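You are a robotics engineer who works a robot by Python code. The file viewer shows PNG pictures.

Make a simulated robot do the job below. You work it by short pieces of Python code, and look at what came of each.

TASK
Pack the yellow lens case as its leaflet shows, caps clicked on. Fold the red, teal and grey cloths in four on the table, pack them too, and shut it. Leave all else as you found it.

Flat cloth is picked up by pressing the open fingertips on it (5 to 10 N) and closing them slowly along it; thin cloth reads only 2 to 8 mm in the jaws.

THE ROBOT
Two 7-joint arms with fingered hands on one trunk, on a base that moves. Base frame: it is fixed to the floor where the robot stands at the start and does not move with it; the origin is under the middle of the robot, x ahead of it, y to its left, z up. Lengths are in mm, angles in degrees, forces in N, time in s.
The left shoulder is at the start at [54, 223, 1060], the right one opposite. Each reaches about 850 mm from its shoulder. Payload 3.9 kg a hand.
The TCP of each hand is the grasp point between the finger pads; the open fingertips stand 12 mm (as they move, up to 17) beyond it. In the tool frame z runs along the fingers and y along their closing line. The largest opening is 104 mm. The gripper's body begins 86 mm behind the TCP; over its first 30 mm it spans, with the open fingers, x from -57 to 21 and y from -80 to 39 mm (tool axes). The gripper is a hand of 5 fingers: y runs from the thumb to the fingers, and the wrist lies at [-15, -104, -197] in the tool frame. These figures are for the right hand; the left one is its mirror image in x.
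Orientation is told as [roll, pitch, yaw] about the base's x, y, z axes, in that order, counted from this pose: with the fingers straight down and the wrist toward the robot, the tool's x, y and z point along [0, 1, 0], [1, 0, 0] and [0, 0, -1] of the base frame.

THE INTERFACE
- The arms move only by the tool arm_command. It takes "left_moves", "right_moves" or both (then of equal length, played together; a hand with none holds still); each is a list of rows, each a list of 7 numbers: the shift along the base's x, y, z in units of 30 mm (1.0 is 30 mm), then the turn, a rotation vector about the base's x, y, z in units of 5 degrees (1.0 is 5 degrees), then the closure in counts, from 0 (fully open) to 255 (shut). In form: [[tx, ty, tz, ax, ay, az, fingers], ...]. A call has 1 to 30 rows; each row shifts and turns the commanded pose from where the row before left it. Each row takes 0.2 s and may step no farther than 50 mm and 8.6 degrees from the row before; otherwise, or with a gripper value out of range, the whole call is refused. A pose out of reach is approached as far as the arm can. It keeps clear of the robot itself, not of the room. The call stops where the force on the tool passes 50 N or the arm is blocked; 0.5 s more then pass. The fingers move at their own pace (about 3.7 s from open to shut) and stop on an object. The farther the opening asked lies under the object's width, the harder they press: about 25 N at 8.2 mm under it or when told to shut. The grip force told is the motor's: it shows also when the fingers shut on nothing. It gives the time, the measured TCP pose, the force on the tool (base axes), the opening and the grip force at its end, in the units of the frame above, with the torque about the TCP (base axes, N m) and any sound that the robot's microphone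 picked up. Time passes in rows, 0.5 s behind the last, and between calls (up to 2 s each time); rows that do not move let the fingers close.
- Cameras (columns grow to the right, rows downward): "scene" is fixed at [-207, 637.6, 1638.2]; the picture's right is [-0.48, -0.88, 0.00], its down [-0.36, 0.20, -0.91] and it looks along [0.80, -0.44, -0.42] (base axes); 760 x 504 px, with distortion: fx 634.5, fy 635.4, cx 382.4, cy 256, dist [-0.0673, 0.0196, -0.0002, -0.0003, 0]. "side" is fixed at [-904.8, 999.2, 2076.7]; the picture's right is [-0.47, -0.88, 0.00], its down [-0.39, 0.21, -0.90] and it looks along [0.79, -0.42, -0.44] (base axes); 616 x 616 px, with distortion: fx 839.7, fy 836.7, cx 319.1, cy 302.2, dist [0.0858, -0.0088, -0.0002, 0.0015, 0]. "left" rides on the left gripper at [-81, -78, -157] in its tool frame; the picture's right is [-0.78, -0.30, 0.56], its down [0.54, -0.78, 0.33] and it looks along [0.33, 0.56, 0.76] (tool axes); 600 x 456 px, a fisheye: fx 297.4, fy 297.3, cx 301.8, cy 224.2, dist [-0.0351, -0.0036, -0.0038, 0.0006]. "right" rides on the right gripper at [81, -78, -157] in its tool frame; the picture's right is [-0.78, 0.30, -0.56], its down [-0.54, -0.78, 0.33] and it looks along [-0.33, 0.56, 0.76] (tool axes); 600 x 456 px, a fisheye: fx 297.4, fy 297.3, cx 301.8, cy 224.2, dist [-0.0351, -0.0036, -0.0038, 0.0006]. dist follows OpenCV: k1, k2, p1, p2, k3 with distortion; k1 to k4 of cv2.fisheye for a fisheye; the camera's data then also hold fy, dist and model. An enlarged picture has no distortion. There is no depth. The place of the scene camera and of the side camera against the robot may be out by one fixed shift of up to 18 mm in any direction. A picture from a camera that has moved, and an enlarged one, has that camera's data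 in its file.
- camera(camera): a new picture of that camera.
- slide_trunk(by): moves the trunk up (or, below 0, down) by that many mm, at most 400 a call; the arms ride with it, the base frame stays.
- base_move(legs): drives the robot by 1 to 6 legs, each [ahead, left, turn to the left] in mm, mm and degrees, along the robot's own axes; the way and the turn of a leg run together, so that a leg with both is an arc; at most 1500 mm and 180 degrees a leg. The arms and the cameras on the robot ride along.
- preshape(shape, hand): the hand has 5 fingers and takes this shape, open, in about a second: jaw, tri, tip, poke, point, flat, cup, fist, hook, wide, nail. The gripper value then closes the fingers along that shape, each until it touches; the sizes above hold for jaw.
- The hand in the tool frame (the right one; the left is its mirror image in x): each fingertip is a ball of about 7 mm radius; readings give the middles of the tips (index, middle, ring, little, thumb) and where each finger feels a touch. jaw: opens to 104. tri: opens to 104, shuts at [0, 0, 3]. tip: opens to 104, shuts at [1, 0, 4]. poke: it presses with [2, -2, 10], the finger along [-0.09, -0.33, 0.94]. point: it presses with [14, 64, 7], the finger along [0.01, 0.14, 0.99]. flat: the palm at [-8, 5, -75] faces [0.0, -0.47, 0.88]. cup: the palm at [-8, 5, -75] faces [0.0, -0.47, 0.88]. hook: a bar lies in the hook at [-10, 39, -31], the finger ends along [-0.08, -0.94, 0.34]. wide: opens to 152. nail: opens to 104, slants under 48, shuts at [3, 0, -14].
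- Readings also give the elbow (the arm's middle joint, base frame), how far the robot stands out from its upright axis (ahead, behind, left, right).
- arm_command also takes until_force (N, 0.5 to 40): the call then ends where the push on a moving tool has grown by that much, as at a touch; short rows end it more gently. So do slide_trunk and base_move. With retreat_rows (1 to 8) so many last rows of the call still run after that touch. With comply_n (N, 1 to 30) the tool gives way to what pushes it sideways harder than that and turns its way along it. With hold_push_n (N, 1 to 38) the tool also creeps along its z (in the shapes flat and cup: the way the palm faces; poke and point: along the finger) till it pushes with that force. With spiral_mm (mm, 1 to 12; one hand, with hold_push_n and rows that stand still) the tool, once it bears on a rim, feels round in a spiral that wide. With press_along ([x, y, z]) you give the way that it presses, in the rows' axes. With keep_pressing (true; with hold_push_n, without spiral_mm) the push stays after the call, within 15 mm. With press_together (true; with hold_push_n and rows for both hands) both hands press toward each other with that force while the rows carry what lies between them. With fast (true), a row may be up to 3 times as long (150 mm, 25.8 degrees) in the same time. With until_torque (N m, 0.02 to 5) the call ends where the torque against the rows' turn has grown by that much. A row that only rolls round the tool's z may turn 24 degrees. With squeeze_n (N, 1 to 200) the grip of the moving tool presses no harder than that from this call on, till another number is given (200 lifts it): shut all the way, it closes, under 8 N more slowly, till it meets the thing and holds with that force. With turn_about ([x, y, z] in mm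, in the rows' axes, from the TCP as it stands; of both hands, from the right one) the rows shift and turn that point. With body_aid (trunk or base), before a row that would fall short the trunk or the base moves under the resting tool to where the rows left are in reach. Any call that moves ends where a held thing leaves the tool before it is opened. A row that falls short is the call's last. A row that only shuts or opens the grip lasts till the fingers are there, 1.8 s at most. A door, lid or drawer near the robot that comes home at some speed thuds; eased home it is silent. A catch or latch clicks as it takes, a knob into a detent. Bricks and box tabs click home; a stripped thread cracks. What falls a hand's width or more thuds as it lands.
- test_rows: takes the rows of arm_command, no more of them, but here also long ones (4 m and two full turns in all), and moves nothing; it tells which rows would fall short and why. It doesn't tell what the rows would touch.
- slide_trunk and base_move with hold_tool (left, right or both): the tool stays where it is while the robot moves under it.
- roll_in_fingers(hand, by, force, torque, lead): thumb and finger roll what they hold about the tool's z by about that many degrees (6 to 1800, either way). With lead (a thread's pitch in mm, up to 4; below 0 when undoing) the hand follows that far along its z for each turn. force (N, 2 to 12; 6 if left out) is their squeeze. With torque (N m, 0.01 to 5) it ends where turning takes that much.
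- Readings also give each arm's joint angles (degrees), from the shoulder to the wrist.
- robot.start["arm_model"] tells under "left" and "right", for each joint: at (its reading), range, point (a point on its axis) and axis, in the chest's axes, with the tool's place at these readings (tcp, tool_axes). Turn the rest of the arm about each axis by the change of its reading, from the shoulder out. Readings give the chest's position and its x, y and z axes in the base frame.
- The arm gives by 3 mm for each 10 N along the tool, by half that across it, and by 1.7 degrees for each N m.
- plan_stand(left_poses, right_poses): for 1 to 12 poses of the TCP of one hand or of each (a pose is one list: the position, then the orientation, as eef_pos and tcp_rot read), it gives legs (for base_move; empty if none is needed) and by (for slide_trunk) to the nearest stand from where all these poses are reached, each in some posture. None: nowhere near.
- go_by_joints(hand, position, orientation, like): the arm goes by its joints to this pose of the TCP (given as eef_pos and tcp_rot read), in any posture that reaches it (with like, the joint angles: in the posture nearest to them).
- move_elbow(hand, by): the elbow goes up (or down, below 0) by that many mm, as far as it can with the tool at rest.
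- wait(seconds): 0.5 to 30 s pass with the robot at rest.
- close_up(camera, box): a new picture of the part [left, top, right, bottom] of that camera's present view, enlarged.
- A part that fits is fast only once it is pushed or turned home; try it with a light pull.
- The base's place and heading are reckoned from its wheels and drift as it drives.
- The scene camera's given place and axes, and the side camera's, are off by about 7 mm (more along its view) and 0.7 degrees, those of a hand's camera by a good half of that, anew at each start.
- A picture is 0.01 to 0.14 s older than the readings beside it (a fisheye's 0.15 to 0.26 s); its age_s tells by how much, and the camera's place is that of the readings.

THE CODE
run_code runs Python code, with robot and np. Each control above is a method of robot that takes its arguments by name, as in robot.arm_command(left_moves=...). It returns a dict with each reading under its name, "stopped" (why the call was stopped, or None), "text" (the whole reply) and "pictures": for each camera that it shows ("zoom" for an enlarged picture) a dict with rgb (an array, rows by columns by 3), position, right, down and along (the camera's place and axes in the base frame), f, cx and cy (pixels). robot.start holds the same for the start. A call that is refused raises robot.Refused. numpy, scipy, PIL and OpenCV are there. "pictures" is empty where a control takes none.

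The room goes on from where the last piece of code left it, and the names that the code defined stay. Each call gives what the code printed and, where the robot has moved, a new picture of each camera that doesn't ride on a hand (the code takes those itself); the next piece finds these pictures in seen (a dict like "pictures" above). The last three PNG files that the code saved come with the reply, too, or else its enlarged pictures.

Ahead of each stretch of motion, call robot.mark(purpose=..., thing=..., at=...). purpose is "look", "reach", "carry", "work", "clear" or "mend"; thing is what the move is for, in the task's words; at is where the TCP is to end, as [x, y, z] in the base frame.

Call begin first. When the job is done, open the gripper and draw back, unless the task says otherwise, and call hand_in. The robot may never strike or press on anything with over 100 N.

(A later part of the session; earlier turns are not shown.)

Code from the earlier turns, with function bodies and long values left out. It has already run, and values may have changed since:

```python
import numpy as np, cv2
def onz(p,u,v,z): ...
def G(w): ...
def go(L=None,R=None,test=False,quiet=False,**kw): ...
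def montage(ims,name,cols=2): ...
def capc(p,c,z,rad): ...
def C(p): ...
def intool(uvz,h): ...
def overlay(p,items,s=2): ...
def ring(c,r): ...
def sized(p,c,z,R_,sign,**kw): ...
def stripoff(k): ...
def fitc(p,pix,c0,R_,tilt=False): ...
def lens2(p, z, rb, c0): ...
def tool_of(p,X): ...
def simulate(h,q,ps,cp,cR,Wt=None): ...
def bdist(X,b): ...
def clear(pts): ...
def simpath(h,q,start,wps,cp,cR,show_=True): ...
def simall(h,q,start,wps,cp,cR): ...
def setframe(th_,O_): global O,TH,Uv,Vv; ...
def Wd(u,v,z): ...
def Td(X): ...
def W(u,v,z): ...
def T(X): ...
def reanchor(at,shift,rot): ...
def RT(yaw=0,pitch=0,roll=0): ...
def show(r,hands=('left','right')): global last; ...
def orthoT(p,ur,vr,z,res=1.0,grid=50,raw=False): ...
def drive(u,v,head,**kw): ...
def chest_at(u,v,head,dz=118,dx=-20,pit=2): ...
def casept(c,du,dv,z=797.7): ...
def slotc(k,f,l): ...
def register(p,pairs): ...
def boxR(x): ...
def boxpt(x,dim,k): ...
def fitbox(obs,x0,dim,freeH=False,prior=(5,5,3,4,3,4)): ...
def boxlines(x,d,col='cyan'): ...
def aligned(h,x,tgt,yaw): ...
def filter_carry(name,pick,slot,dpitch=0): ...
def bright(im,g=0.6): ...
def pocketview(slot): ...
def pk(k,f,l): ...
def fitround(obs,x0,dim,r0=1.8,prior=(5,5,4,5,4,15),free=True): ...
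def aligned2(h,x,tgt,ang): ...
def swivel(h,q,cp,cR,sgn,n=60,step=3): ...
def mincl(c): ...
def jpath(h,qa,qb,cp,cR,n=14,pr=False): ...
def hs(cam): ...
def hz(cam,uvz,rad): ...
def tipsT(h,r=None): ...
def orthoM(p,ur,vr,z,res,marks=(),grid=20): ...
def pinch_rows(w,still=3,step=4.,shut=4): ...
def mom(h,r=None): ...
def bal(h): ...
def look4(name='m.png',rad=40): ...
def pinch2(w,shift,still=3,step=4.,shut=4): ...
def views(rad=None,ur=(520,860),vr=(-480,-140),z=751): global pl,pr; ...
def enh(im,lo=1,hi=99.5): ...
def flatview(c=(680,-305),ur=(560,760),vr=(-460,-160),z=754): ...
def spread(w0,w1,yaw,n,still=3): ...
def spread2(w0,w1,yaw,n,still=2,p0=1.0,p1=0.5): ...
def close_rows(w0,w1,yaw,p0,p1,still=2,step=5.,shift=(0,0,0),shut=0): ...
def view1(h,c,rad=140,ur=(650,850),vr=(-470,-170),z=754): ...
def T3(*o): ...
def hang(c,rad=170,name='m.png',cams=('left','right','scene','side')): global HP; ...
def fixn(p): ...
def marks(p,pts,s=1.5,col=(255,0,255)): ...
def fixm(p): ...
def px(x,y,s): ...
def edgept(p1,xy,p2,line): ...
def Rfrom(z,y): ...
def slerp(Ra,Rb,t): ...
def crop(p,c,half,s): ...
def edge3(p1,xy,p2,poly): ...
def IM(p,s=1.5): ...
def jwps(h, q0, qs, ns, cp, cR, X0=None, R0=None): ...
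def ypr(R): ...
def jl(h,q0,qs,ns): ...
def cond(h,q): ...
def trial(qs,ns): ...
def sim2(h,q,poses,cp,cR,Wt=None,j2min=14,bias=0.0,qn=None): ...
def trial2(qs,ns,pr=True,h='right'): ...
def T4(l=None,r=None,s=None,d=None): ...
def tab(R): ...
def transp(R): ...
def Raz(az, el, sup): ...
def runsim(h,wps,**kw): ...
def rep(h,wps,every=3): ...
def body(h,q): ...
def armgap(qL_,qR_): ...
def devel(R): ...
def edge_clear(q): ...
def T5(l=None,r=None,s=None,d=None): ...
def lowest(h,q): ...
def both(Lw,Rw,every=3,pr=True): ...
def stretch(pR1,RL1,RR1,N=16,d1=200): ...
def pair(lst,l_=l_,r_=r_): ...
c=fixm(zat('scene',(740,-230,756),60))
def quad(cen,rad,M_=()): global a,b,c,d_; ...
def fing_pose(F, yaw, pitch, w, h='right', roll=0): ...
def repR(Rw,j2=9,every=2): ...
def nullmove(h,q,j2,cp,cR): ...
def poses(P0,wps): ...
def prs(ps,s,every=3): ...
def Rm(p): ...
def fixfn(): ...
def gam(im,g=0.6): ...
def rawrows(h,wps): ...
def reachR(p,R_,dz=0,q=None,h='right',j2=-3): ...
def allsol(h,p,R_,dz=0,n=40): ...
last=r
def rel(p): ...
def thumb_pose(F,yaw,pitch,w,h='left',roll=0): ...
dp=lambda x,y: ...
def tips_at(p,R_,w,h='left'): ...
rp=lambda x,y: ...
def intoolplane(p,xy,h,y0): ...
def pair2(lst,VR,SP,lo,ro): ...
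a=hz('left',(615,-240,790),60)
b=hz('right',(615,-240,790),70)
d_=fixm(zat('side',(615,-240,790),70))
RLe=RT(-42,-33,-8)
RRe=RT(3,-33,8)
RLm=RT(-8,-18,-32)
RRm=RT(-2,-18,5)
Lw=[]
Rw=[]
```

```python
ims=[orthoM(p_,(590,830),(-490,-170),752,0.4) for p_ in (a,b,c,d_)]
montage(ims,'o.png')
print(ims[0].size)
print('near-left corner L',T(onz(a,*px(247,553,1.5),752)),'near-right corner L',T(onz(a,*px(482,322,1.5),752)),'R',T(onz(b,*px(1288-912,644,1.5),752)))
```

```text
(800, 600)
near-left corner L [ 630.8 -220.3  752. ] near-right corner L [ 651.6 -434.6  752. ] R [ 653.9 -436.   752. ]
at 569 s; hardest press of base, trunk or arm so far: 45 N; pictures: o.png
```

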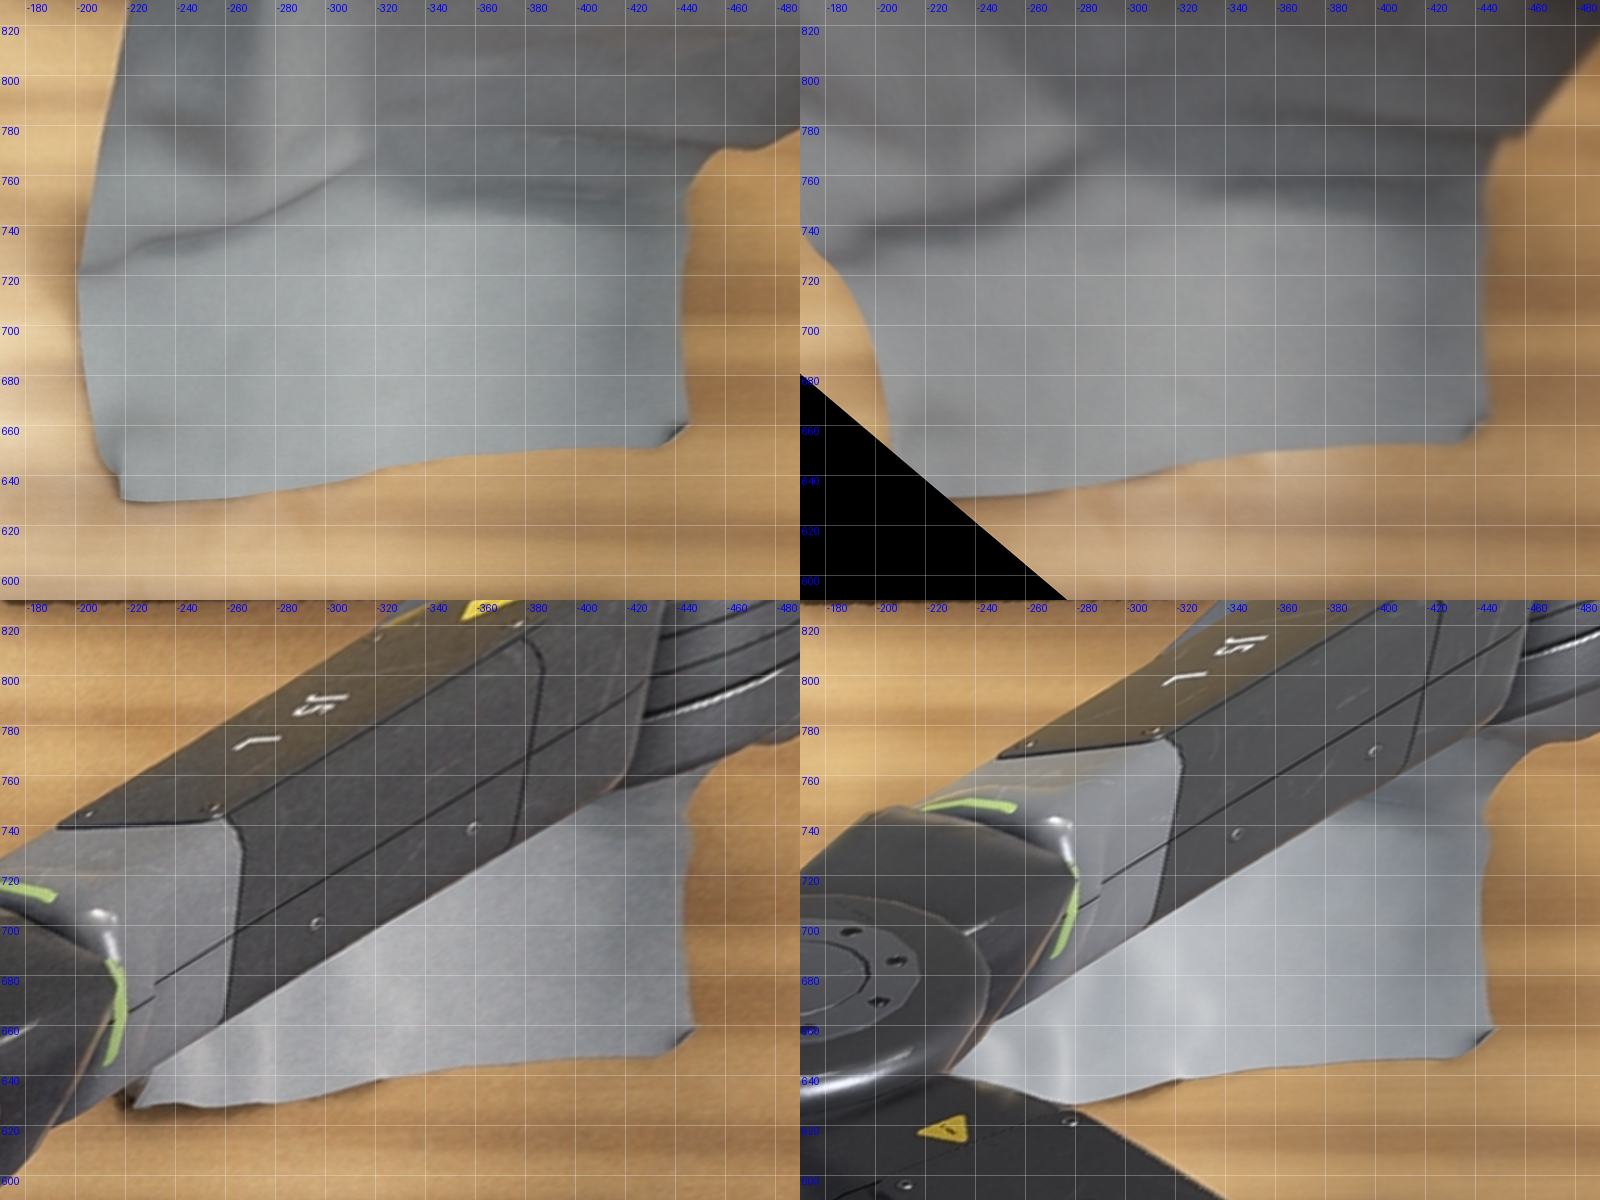

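```python
RL0=RT(-8,-18,-32); RR0=RT(-2,-18,5)
print(np.round(RLe,2),np.round(RT(-42,-33,-8),2))
Lw=[dict(p=(738,-230,884),R=slerp(RL0,RLe,0.2),n=3),dict(p=(704,-230,848),R=slerp(RL0,RLe,0.5),n=4),dict(p=(670,-228,808),R=slerp(RL0,RLe,0.8),n=4),dict(p=(646,-228,780),R=RLe,n=4)]
Rw=[dict(p=(728,-421,848),R=slerp(RR0,RRe,0.3),n=3),dict(p=(698,-421,812),R=slerp(RR0,RRe,0.65),n=4),dict(p=(679,-421,788),R=slerp(RR0,RRe,0.9),n=4),dict(p=(672,-421,780),R=RRe,n=4)]
_=both(Lw,Rw,2)
print('crease pt',T5(l=(140,385),r=(1028,470)))
```

```text
[[ 0.2  0.8  0.5]
 [ 1.  -0.1 -0.2]
 [-0.1  0.5 -0.8]] [[ 0.2  0.8  0.5]
 [ 1.  -0.1 -0.2]
 [-0.1  0.5 -0.8]]
1 L [ 743 -229  891] [ 55  27 -63  80  21 -35  72] R [ 735 -421  857] [ 48  18 -35  66  32 -41  11] elbR [ 267 -479  971] d 195 122 shelf 96 err 0.00 0.00
3 L [ 730 -230  875] [ 53  28 -64  82  17 -32  70] R [ 721 -421  839] [ 43  20 -34  69  33 -36   9] elbR [ 245 -485  955] d 195 129 shelf 90 err 0.00 0.00
5 L [ 713 -230  857] [ 51  29 -65  83  13 -29  69] R [ 706 -421  821] [ 39  22 -34  71  35 -30   8] elbR [ 224 -490  943] d 194 136 shelf 85 err 0.00 0.00
7 L [ 696 -229  838] [ 48  29 -65  85   8 -26  68] R [ 693 -421  806] [ 36  23 -35  72  37 -25   6] elbR [ 208 -494  935] d 194 142 shelf 81 err 0.00 0.00
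9 L [ 678 -229  818] [ 45  30 -65  85   3 -23  67] R [ 684 -421  794] [ 34  25 -36  72  39 -21   4] elbR [ 196 -498  931] d 194 144 shelf 77 err 0.00 0.00
11 L [ 664 -228  801] [ 42  30 -65  85  -2 -21  66] R [ 677 -421  786] [ 33  26 -37  72  41 -17   3] elbR [ 189 -502  930] d 194 144 shelf 73 err 0.00 0.00
13 L [ 652 -228  787] [ 39  29 -65  85  -6 -19  64] R [ 674 -421  782] [ 32  26 -38  72  42 -15   3] elbR [ 185 -505  930] d 194 144 shelf 70 err 0.00 0.00
14 L [ 646 -228  780] [ 38  29 -65  85  -7 -18  64] R [ 672 -421  780] [ 32  27 -39  72  43 -14   2] elbR [ 184 -506  930] d 195 145 shelf 69 err 0.00 0.00
crease pt (array([ 713.5, -200.7,  772.9]), [1.9, 1.9])
at 569 s; hardest press of base, trunk or arm so far: 45 N; pictures: none, as the robot has not moved
```

```python
robot.mark(purpose='work',thing='grey cloth',at=[float(x) for x in W(672,-421,780)])
r=go(L=Lw[:2],R=Rw[:2])
quad((710,-300,785),150)
```

```text
t 571.4 stopped: 
L UVz [ 704.3 -230.4  847.9] ypr [-23.6 -27.1 -21.8] F [ 0.6 -0.2 -0.2] w 0.0 gf 20.3 elb [424. 179. 985.] q [ 49.  29. -64.  84.  11. -28.  68.]
R UVz [ 695.7 -421.5  811.4] ypr [  0.9 -27.4   7. ] F [-0.1  1.1  1.1] w 0.0 gf 8.9 elb [ 211. -494.  940.] q [ 37.  23. -35.  73.  34. -28.   9.]
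  > hardest press of base, trunk or arm so far: 45 N
  > stops so far: 1
at 571 s; hardest press of base, trunk or arm so far: 45 N; pictures: scene, side, m.png
```

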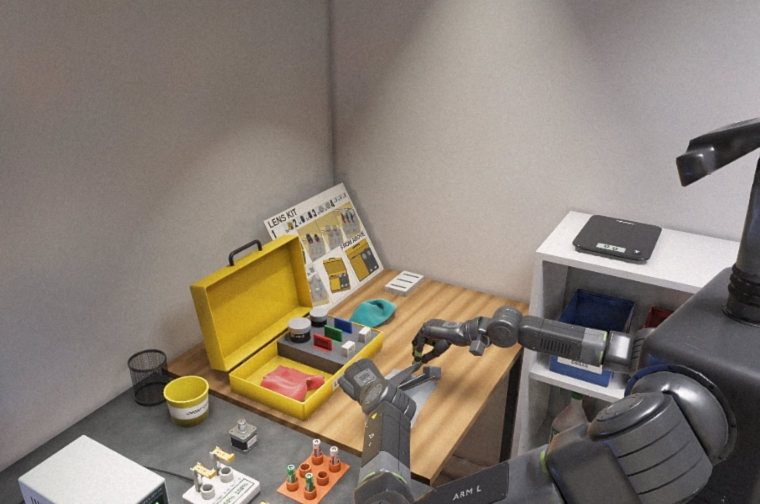

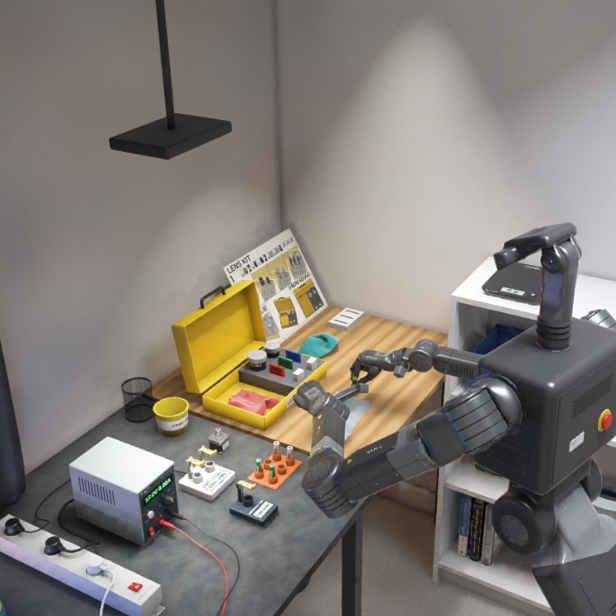

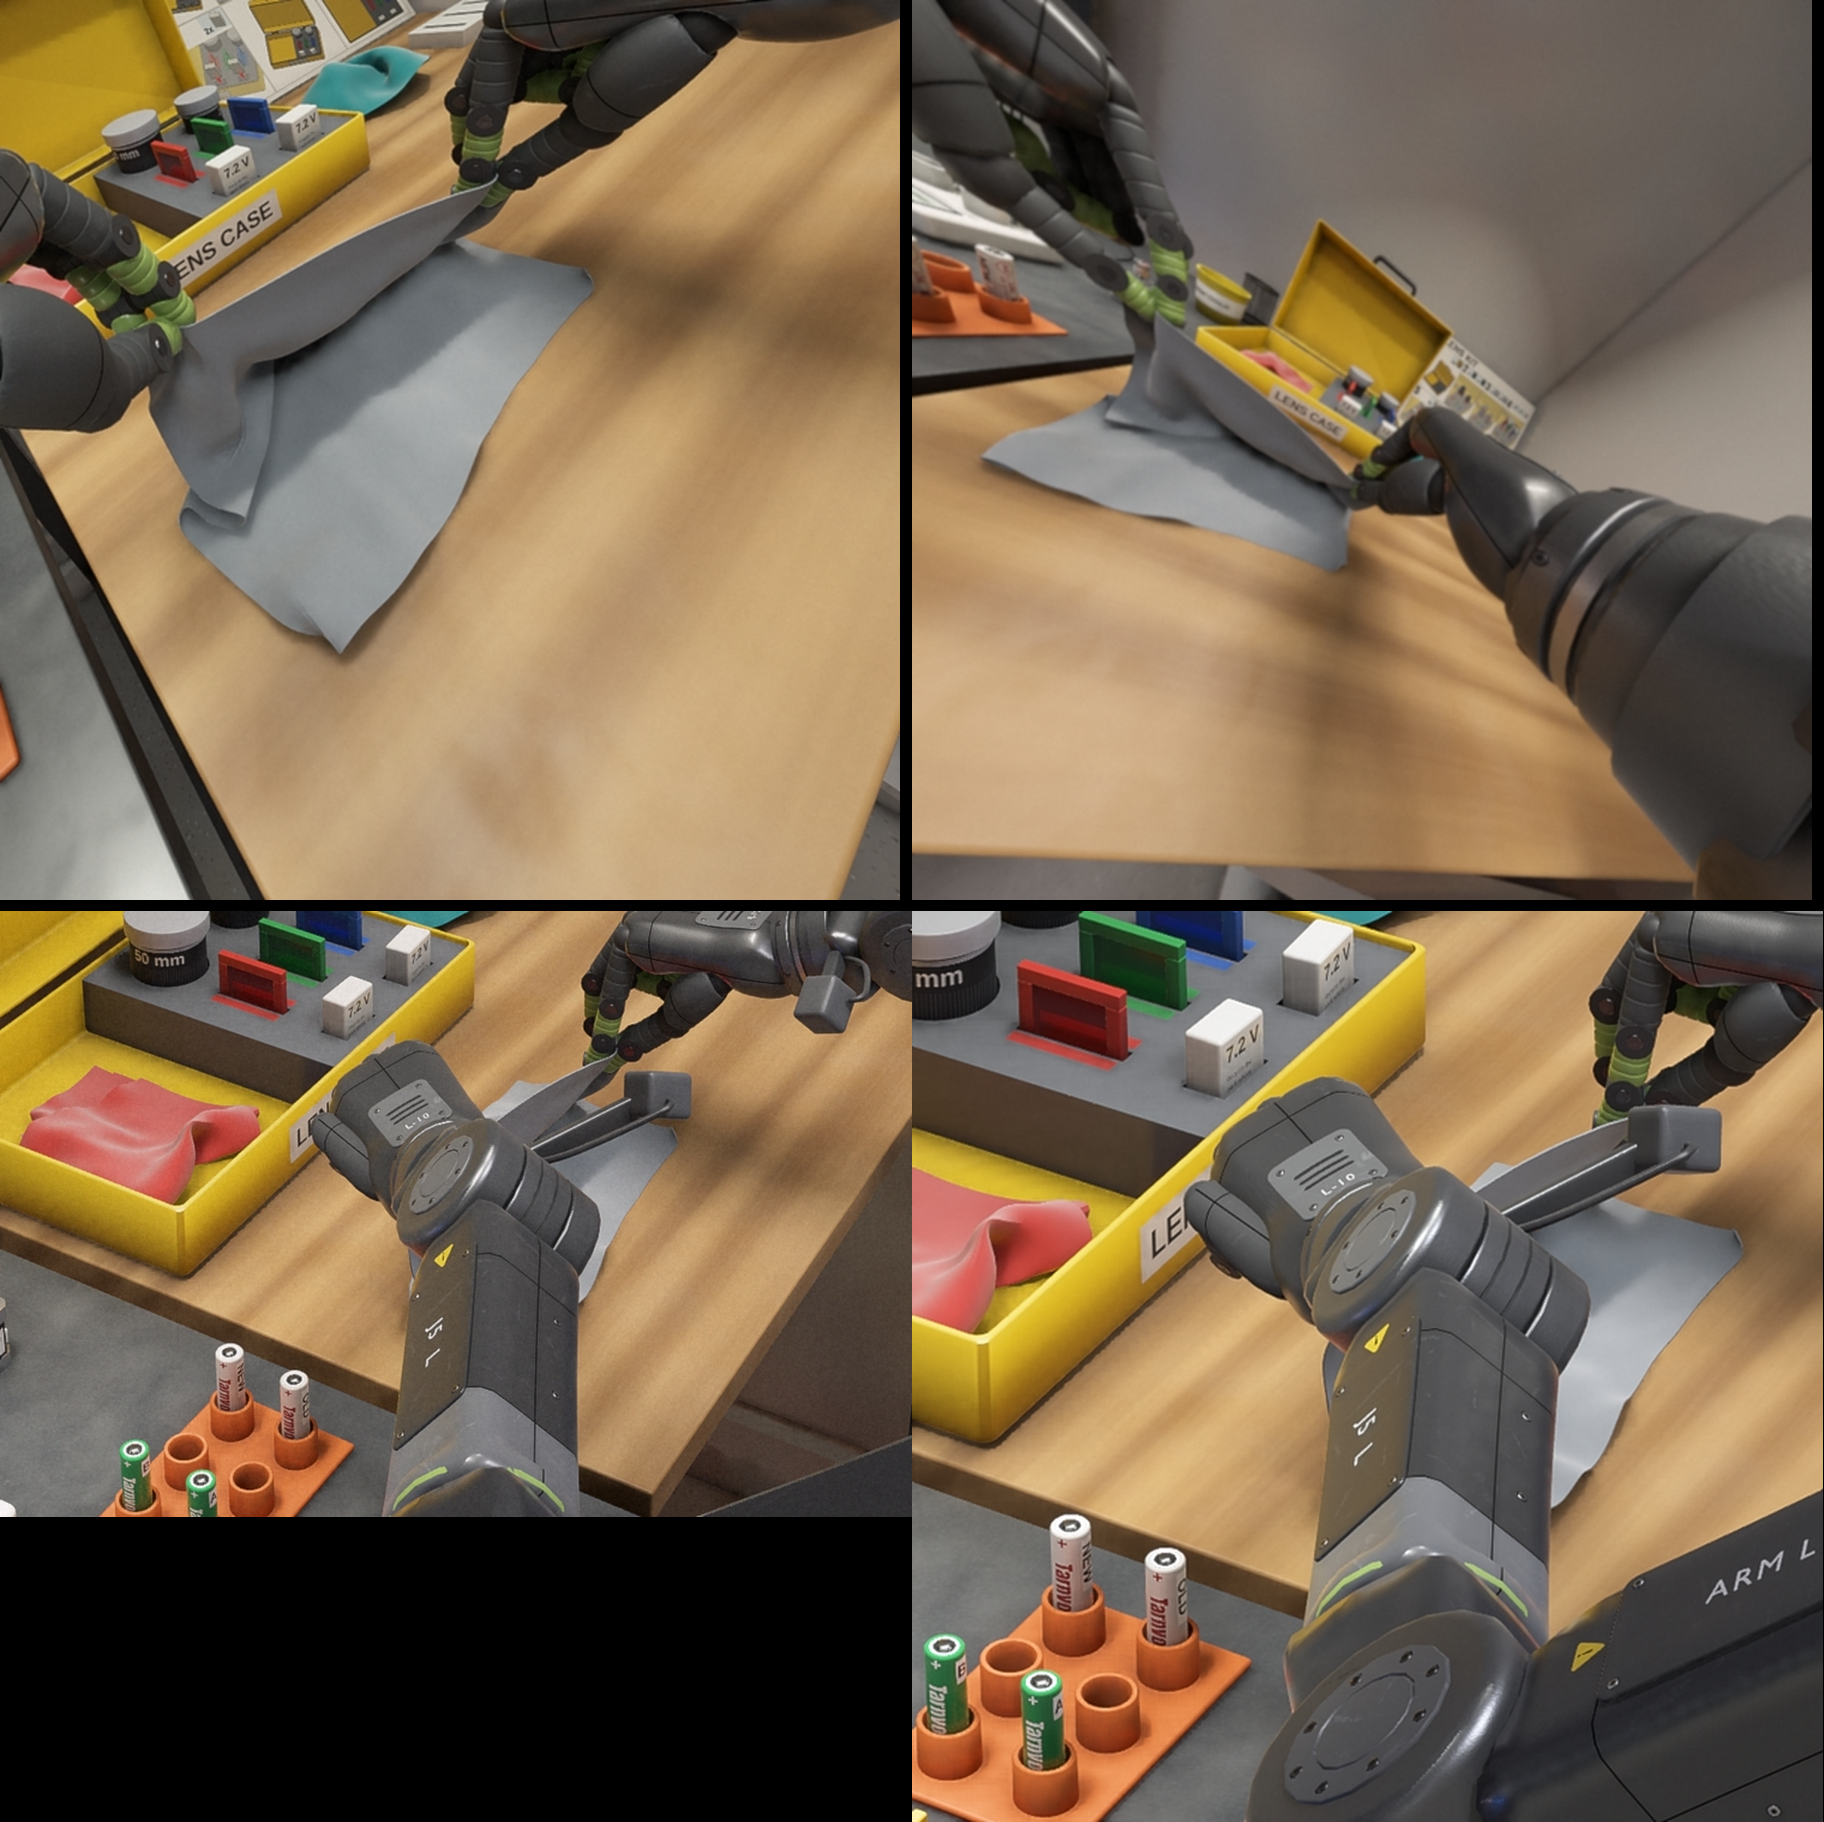

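```python
r=go(L=Lw[2:],R=Rw[2:])
quad((700,-320,765),150)
ims=[orthoM(p_,(590,830),(-490,-170),756,0.4) for p_ in (a,b,c,d_)]
montage(ims,'o.png')
```

```text
t 573.5 stopped: 
L UVz [ 646.  -228.9  780.6] ypr [-42.2 -32.9  -8.1] F [ 0.9 -0.1 -0.1] w 0.0 gf 19.8 elb [389. 192. 950.] q [ 39.  29. -65.  85.  -7. -18.  64.]
R UVz [ 670.1 -421.2  779.6] ypr [  2.7 -32.7   7.8] F [-0.4  0.7  1.4] w 0.0 gf 8.3 elb [ 181. -505.  930.] q [ 32.  27. -39.  73.  40. -15.   5.]
  > hardest press of base, trunk or arm so far: 45 N
  > stops so far: 1
at 574 s; hardest press of base, trunk or arm so far: 45 N; pictures: scene, side, m.png, o.png
```

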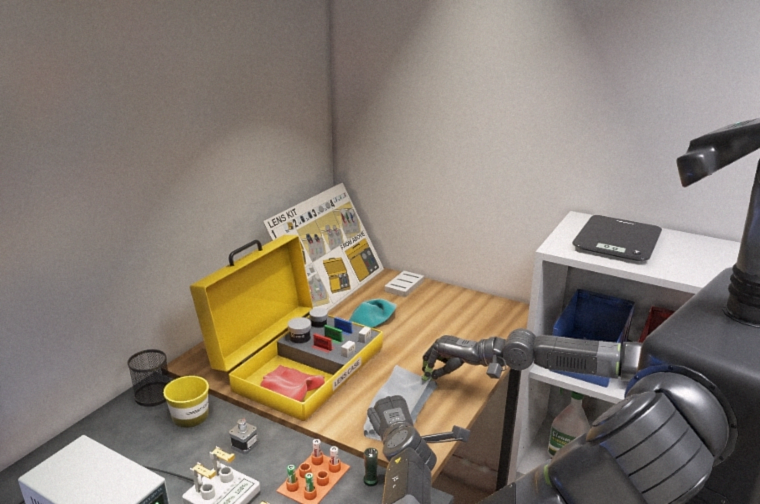

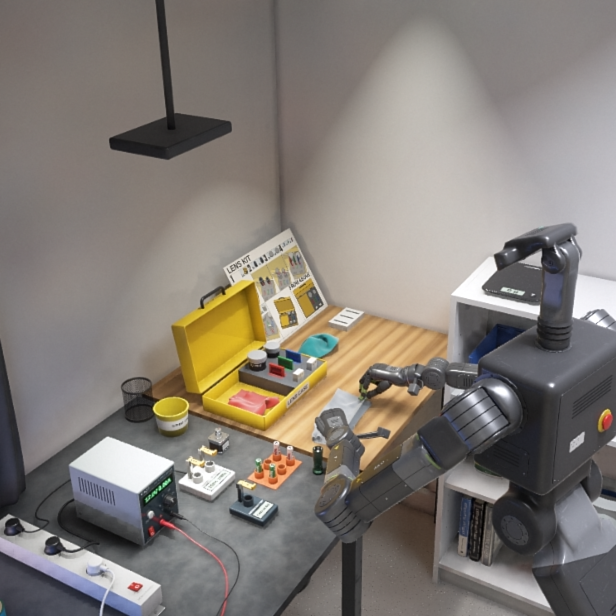

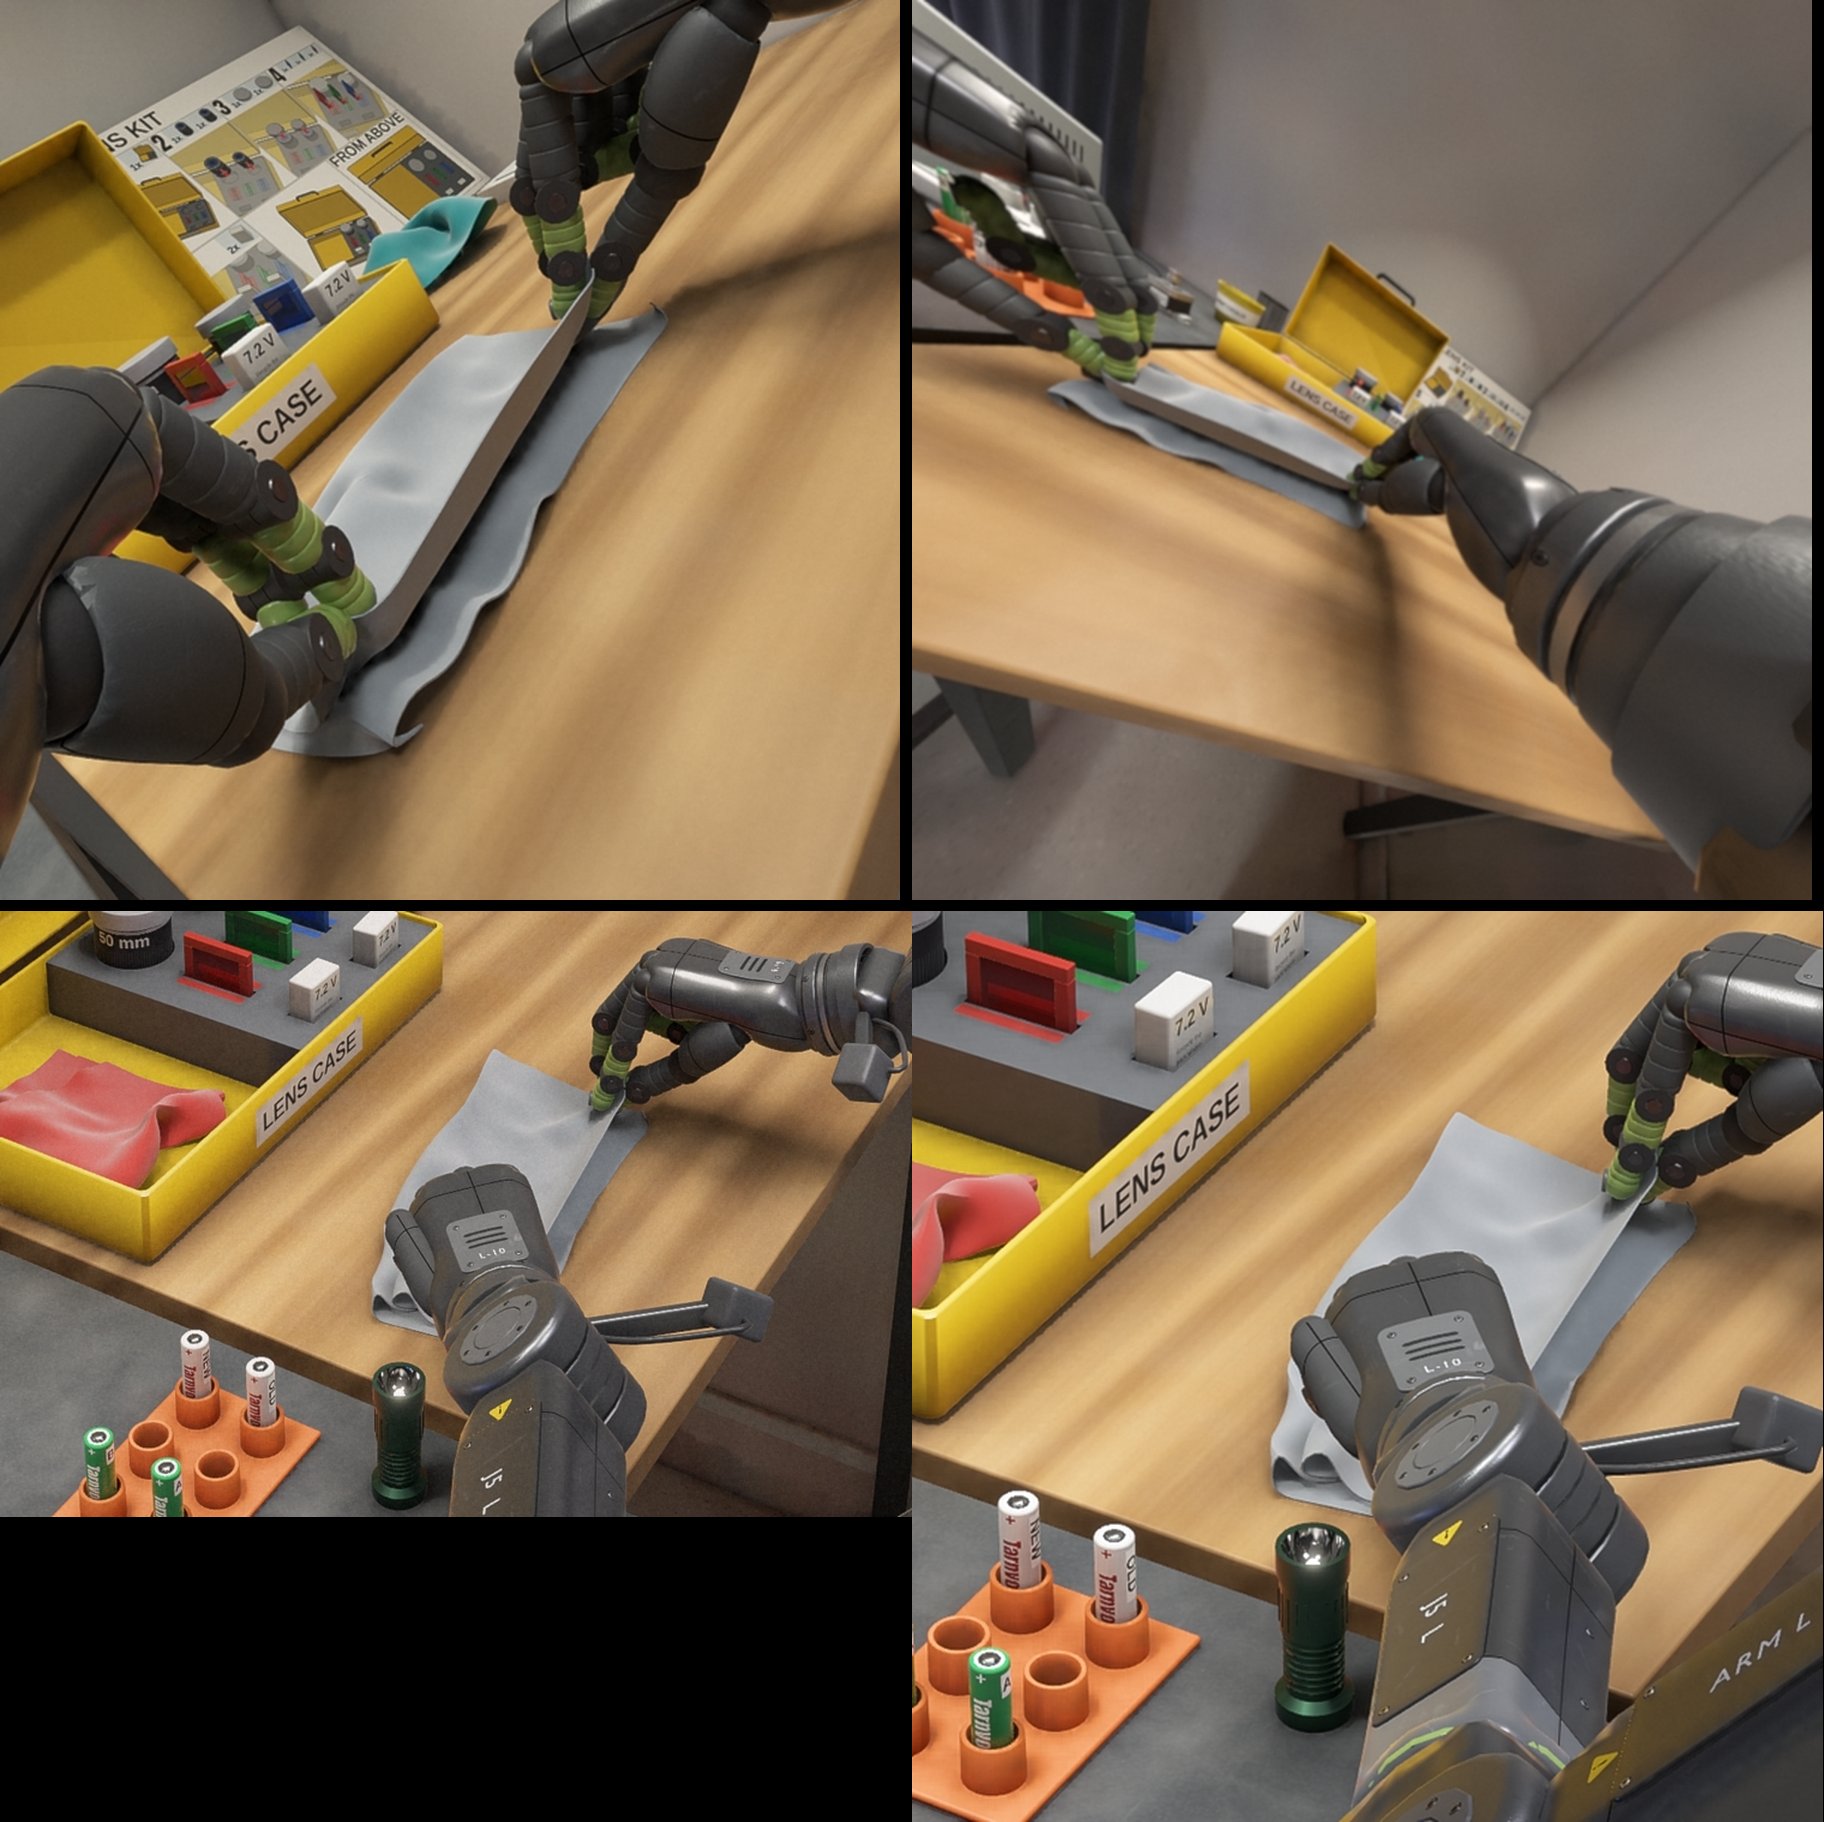

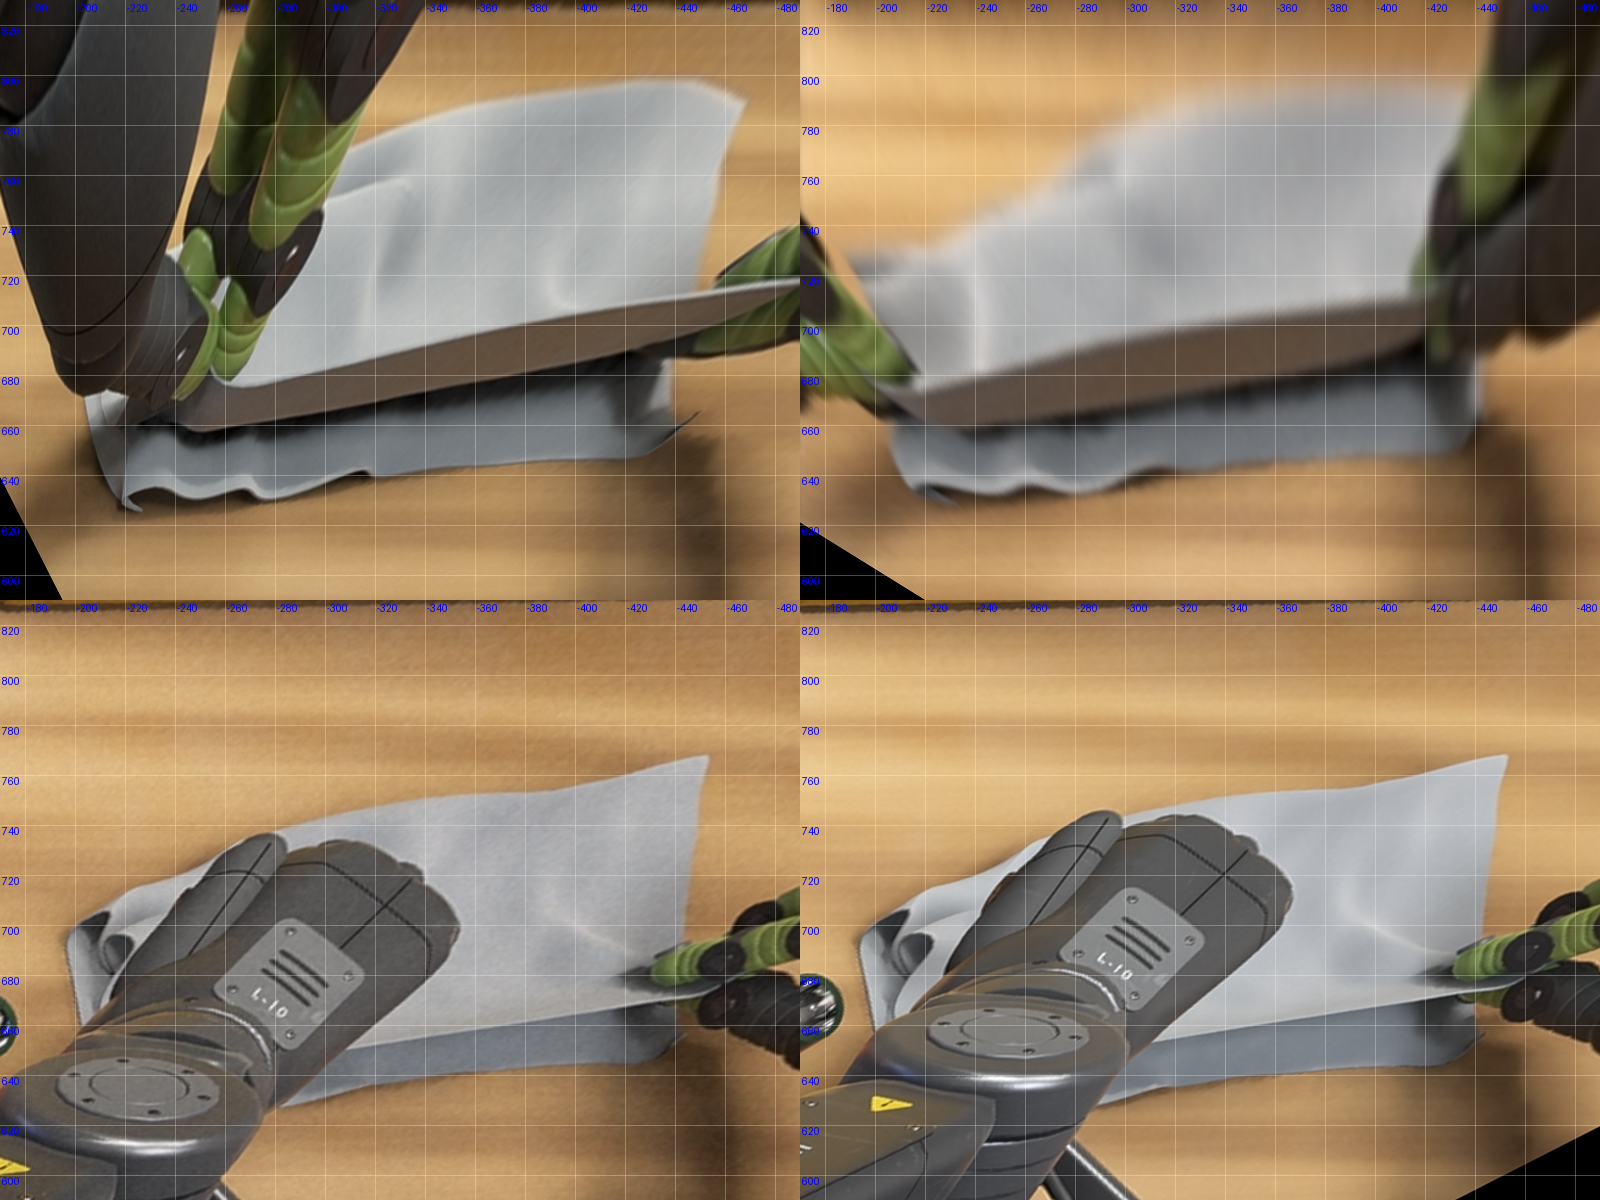

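```python
quad((675,-215,762),55)
print(tipsT('left'))
```

```text
[[ 645.1 -241.7  782.6]
 [ 655.6 -225.8  781. ]
 [ 639.7 -178.1  829.7]
 [ 647.9 -167.2  831.2]
 [ 646.1 -229.2  781.1]]
at 574 s; hardest press of base, trunk or arm so far: 45 N; pictures: m.png
```

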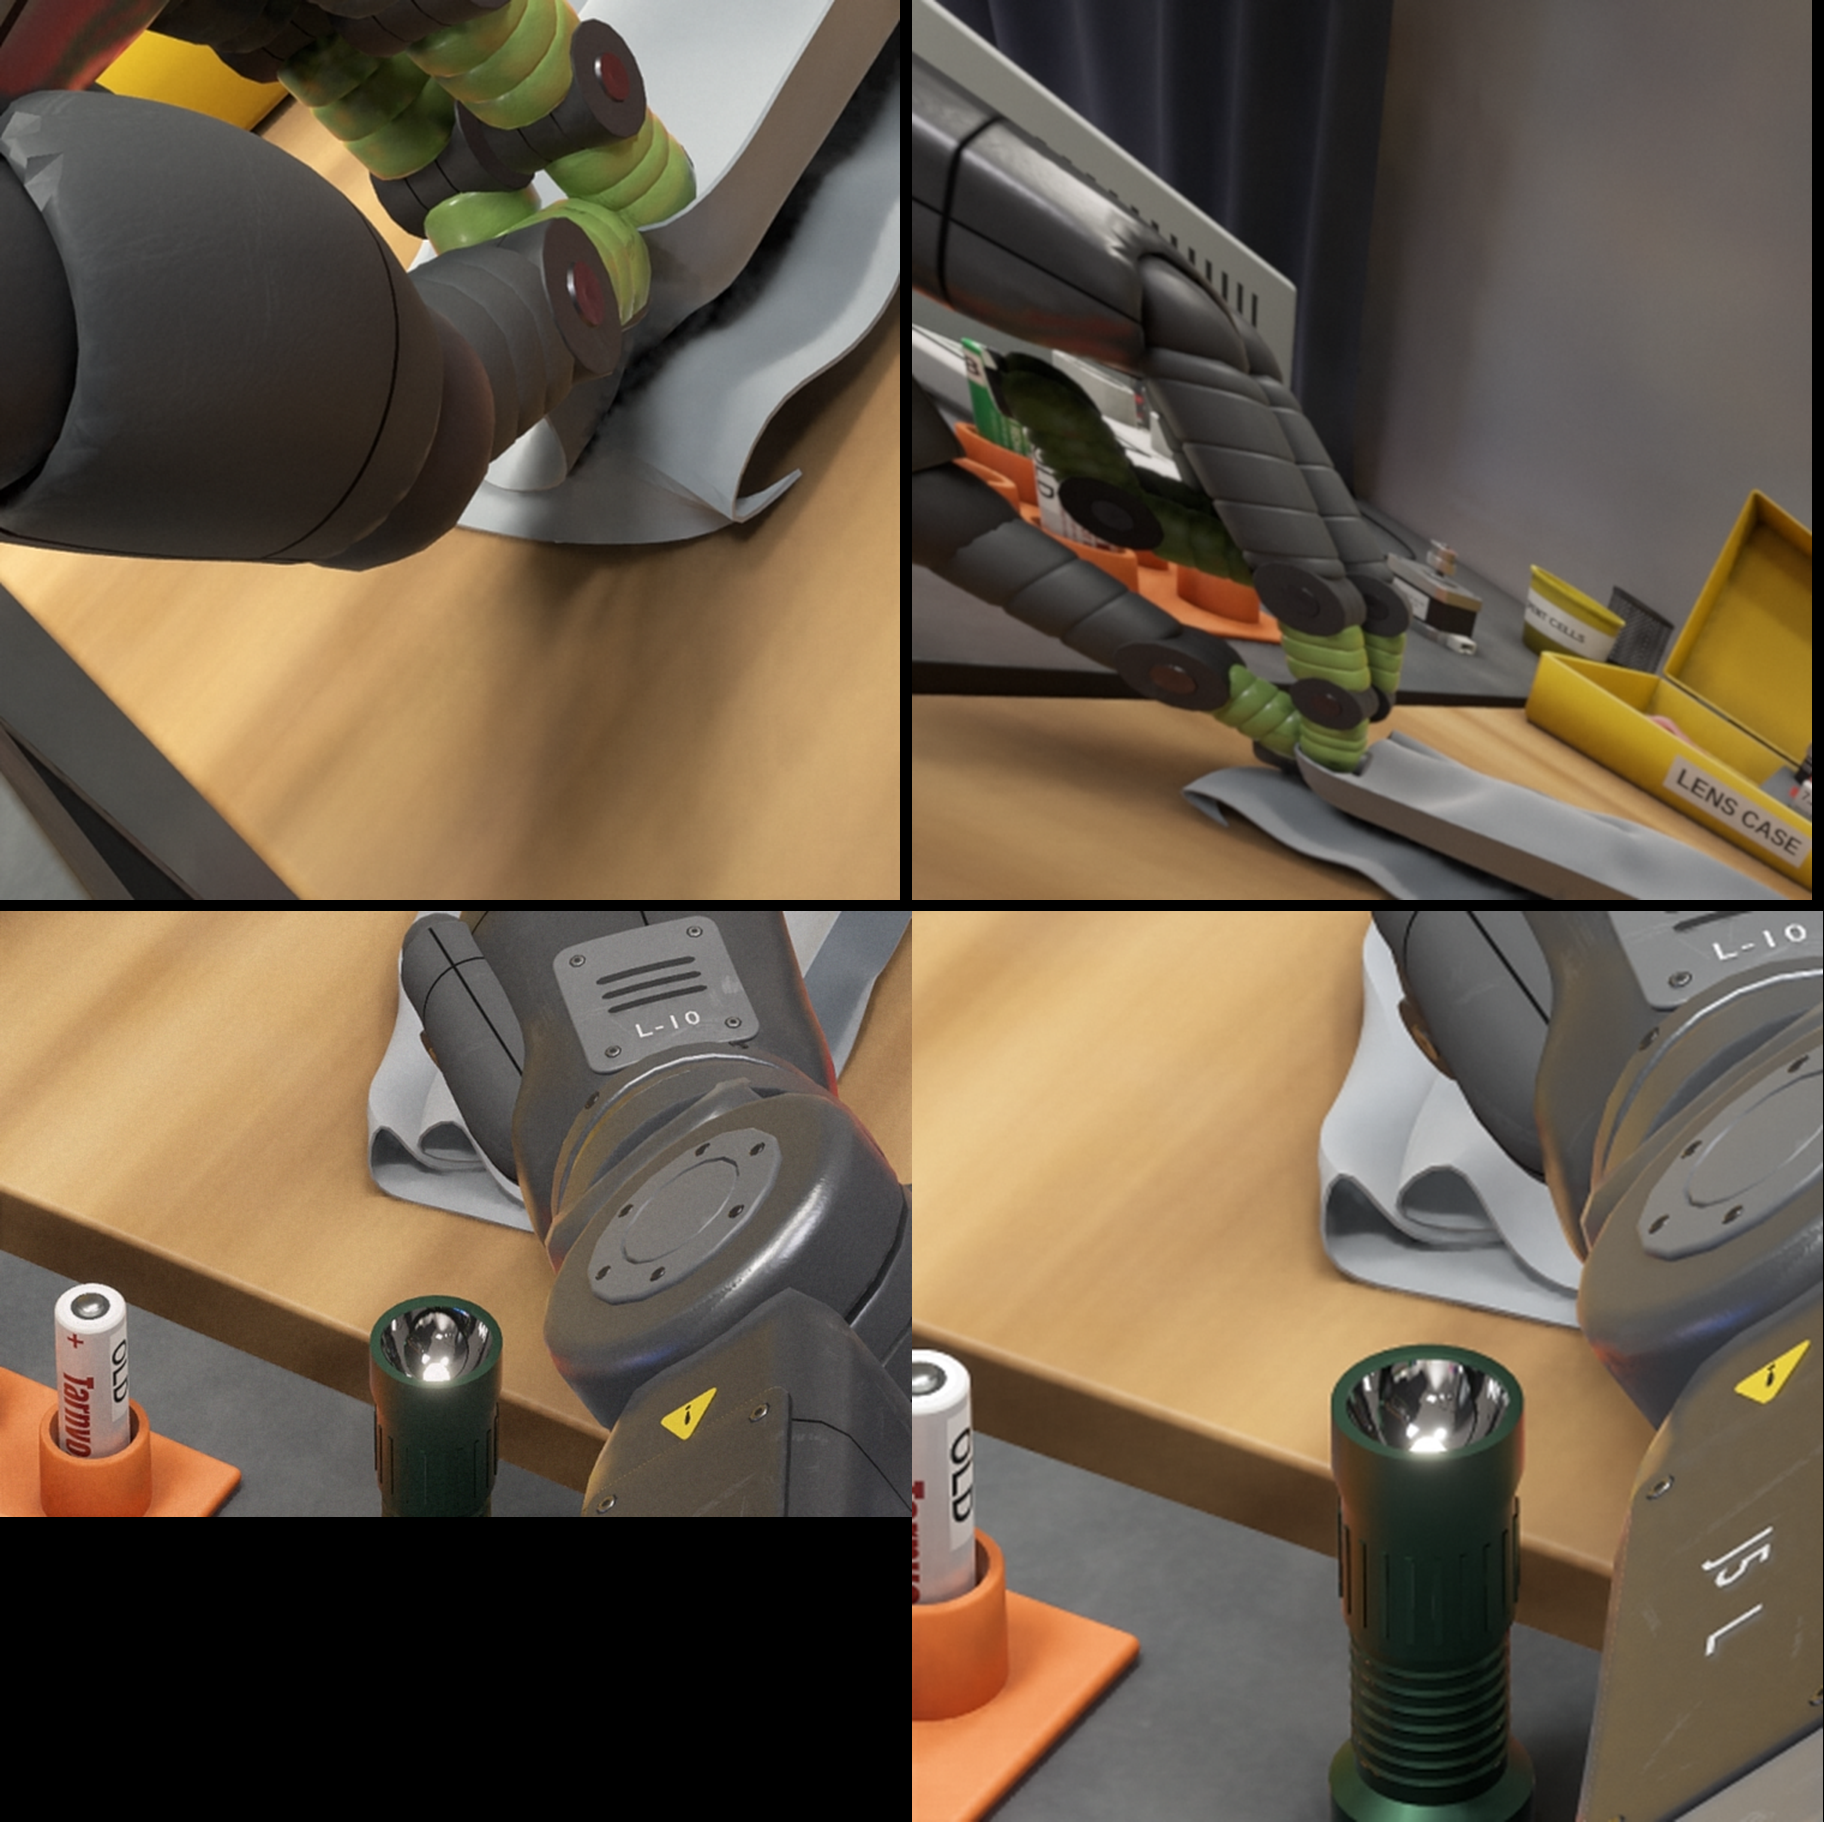

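```python
Lw=[dict(p=(690,-229,845),R=slerp(RL0,RLe,0.55),n=4),dict(p=(732,-229,893),R=slerp(RL0,RLe,0.25),n=4),dict(p=(760,-229,908),R=slerp(RL0,RLe,0.15),n=2)]
Rw=[dict(p=(706,-422,828),R=slerp(RR0,RRe,0.55),n=4),dict(p=(745,-421,862),R=slerp(RR0,RRe,0.2),n=4),dict(p=(768,-420,868),R=RR0,n=2)]
_=both(Lw,Rw,2)
robot.mark(purpose='mend',thing='grey cloth',at=[float(x) for x in W(760,-229,908)])
r=go(L=Lw,R=Rw)
quad((720,-300,800),160)
```

```text
1 L [ 668 -229  812] [ 43  30 -65  86   0 -23  67] R [ 689 -422  804] [ 36  24 -37  72  37 -23   7] elbR [ 203 -500  938] d 194 144 shelf 75 err 0.00 0.00
3 L [ 690 -229  845] [ 48  30 -65  86   8 -28  69] R [ 706 -422  828] [ 40  22 -36  71  35 -31  10] elbR [ 226 -494  948] d 194 137 shelf 81 err 0.00 0.00
5 L [ 711 -229  869] [ 51  29 -65  85  14 -31  70] R [ 726 -422  845] [ 45  20 -36  68  34 -36  10] elbR [ 251 -487  963] d 195 129 shelf 88 err 0.00 0.00
7 L [ 732 -229  893] [ 55  28 -64  83  20 -34  70] R [ 745 -421  862] [ 50  17 -37  62  34 -40  10] elbR [ 276 -478  982] d 195 123 shelf 97 err 0.00 0.00
9 L [ 760 -229  908] [ 59  27 -65  77  26 -33  69] R [ 768 -420  868] [ 56  13 -38  53  34 -41   9] elbR [ 305 -461 1005] d 195 118 shelf 114 err 0.00 0.00
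t 576.6 stopped: 
L UVz [ 760.3 -229.5  908. ] ypr [-12.5 -21.  -29.2] F [ 0.2 -0.4 -0.5] w 0.0 gf 20.0 elb [ 456.  161. 1025.] q [ 59.  27. -64.  78.  26. -34.  69.]
R UVz [ 766.1 -420.1  868.1] ypr [ -2.2 -17.9   4.7] F [-0.2  1.3  1.4] w 0.0 gf 9.5 elb [ 301. -461. 1001.] q [ 55.  13. -36.  55.  32. -42.  10.]
  > hardest press of base, trunk or arm so far: 45 N
  > stops so far: 1
at 577 s; hardest press of base, trunk or arm so far: 45 N; pictures: scene, side, m.png
```

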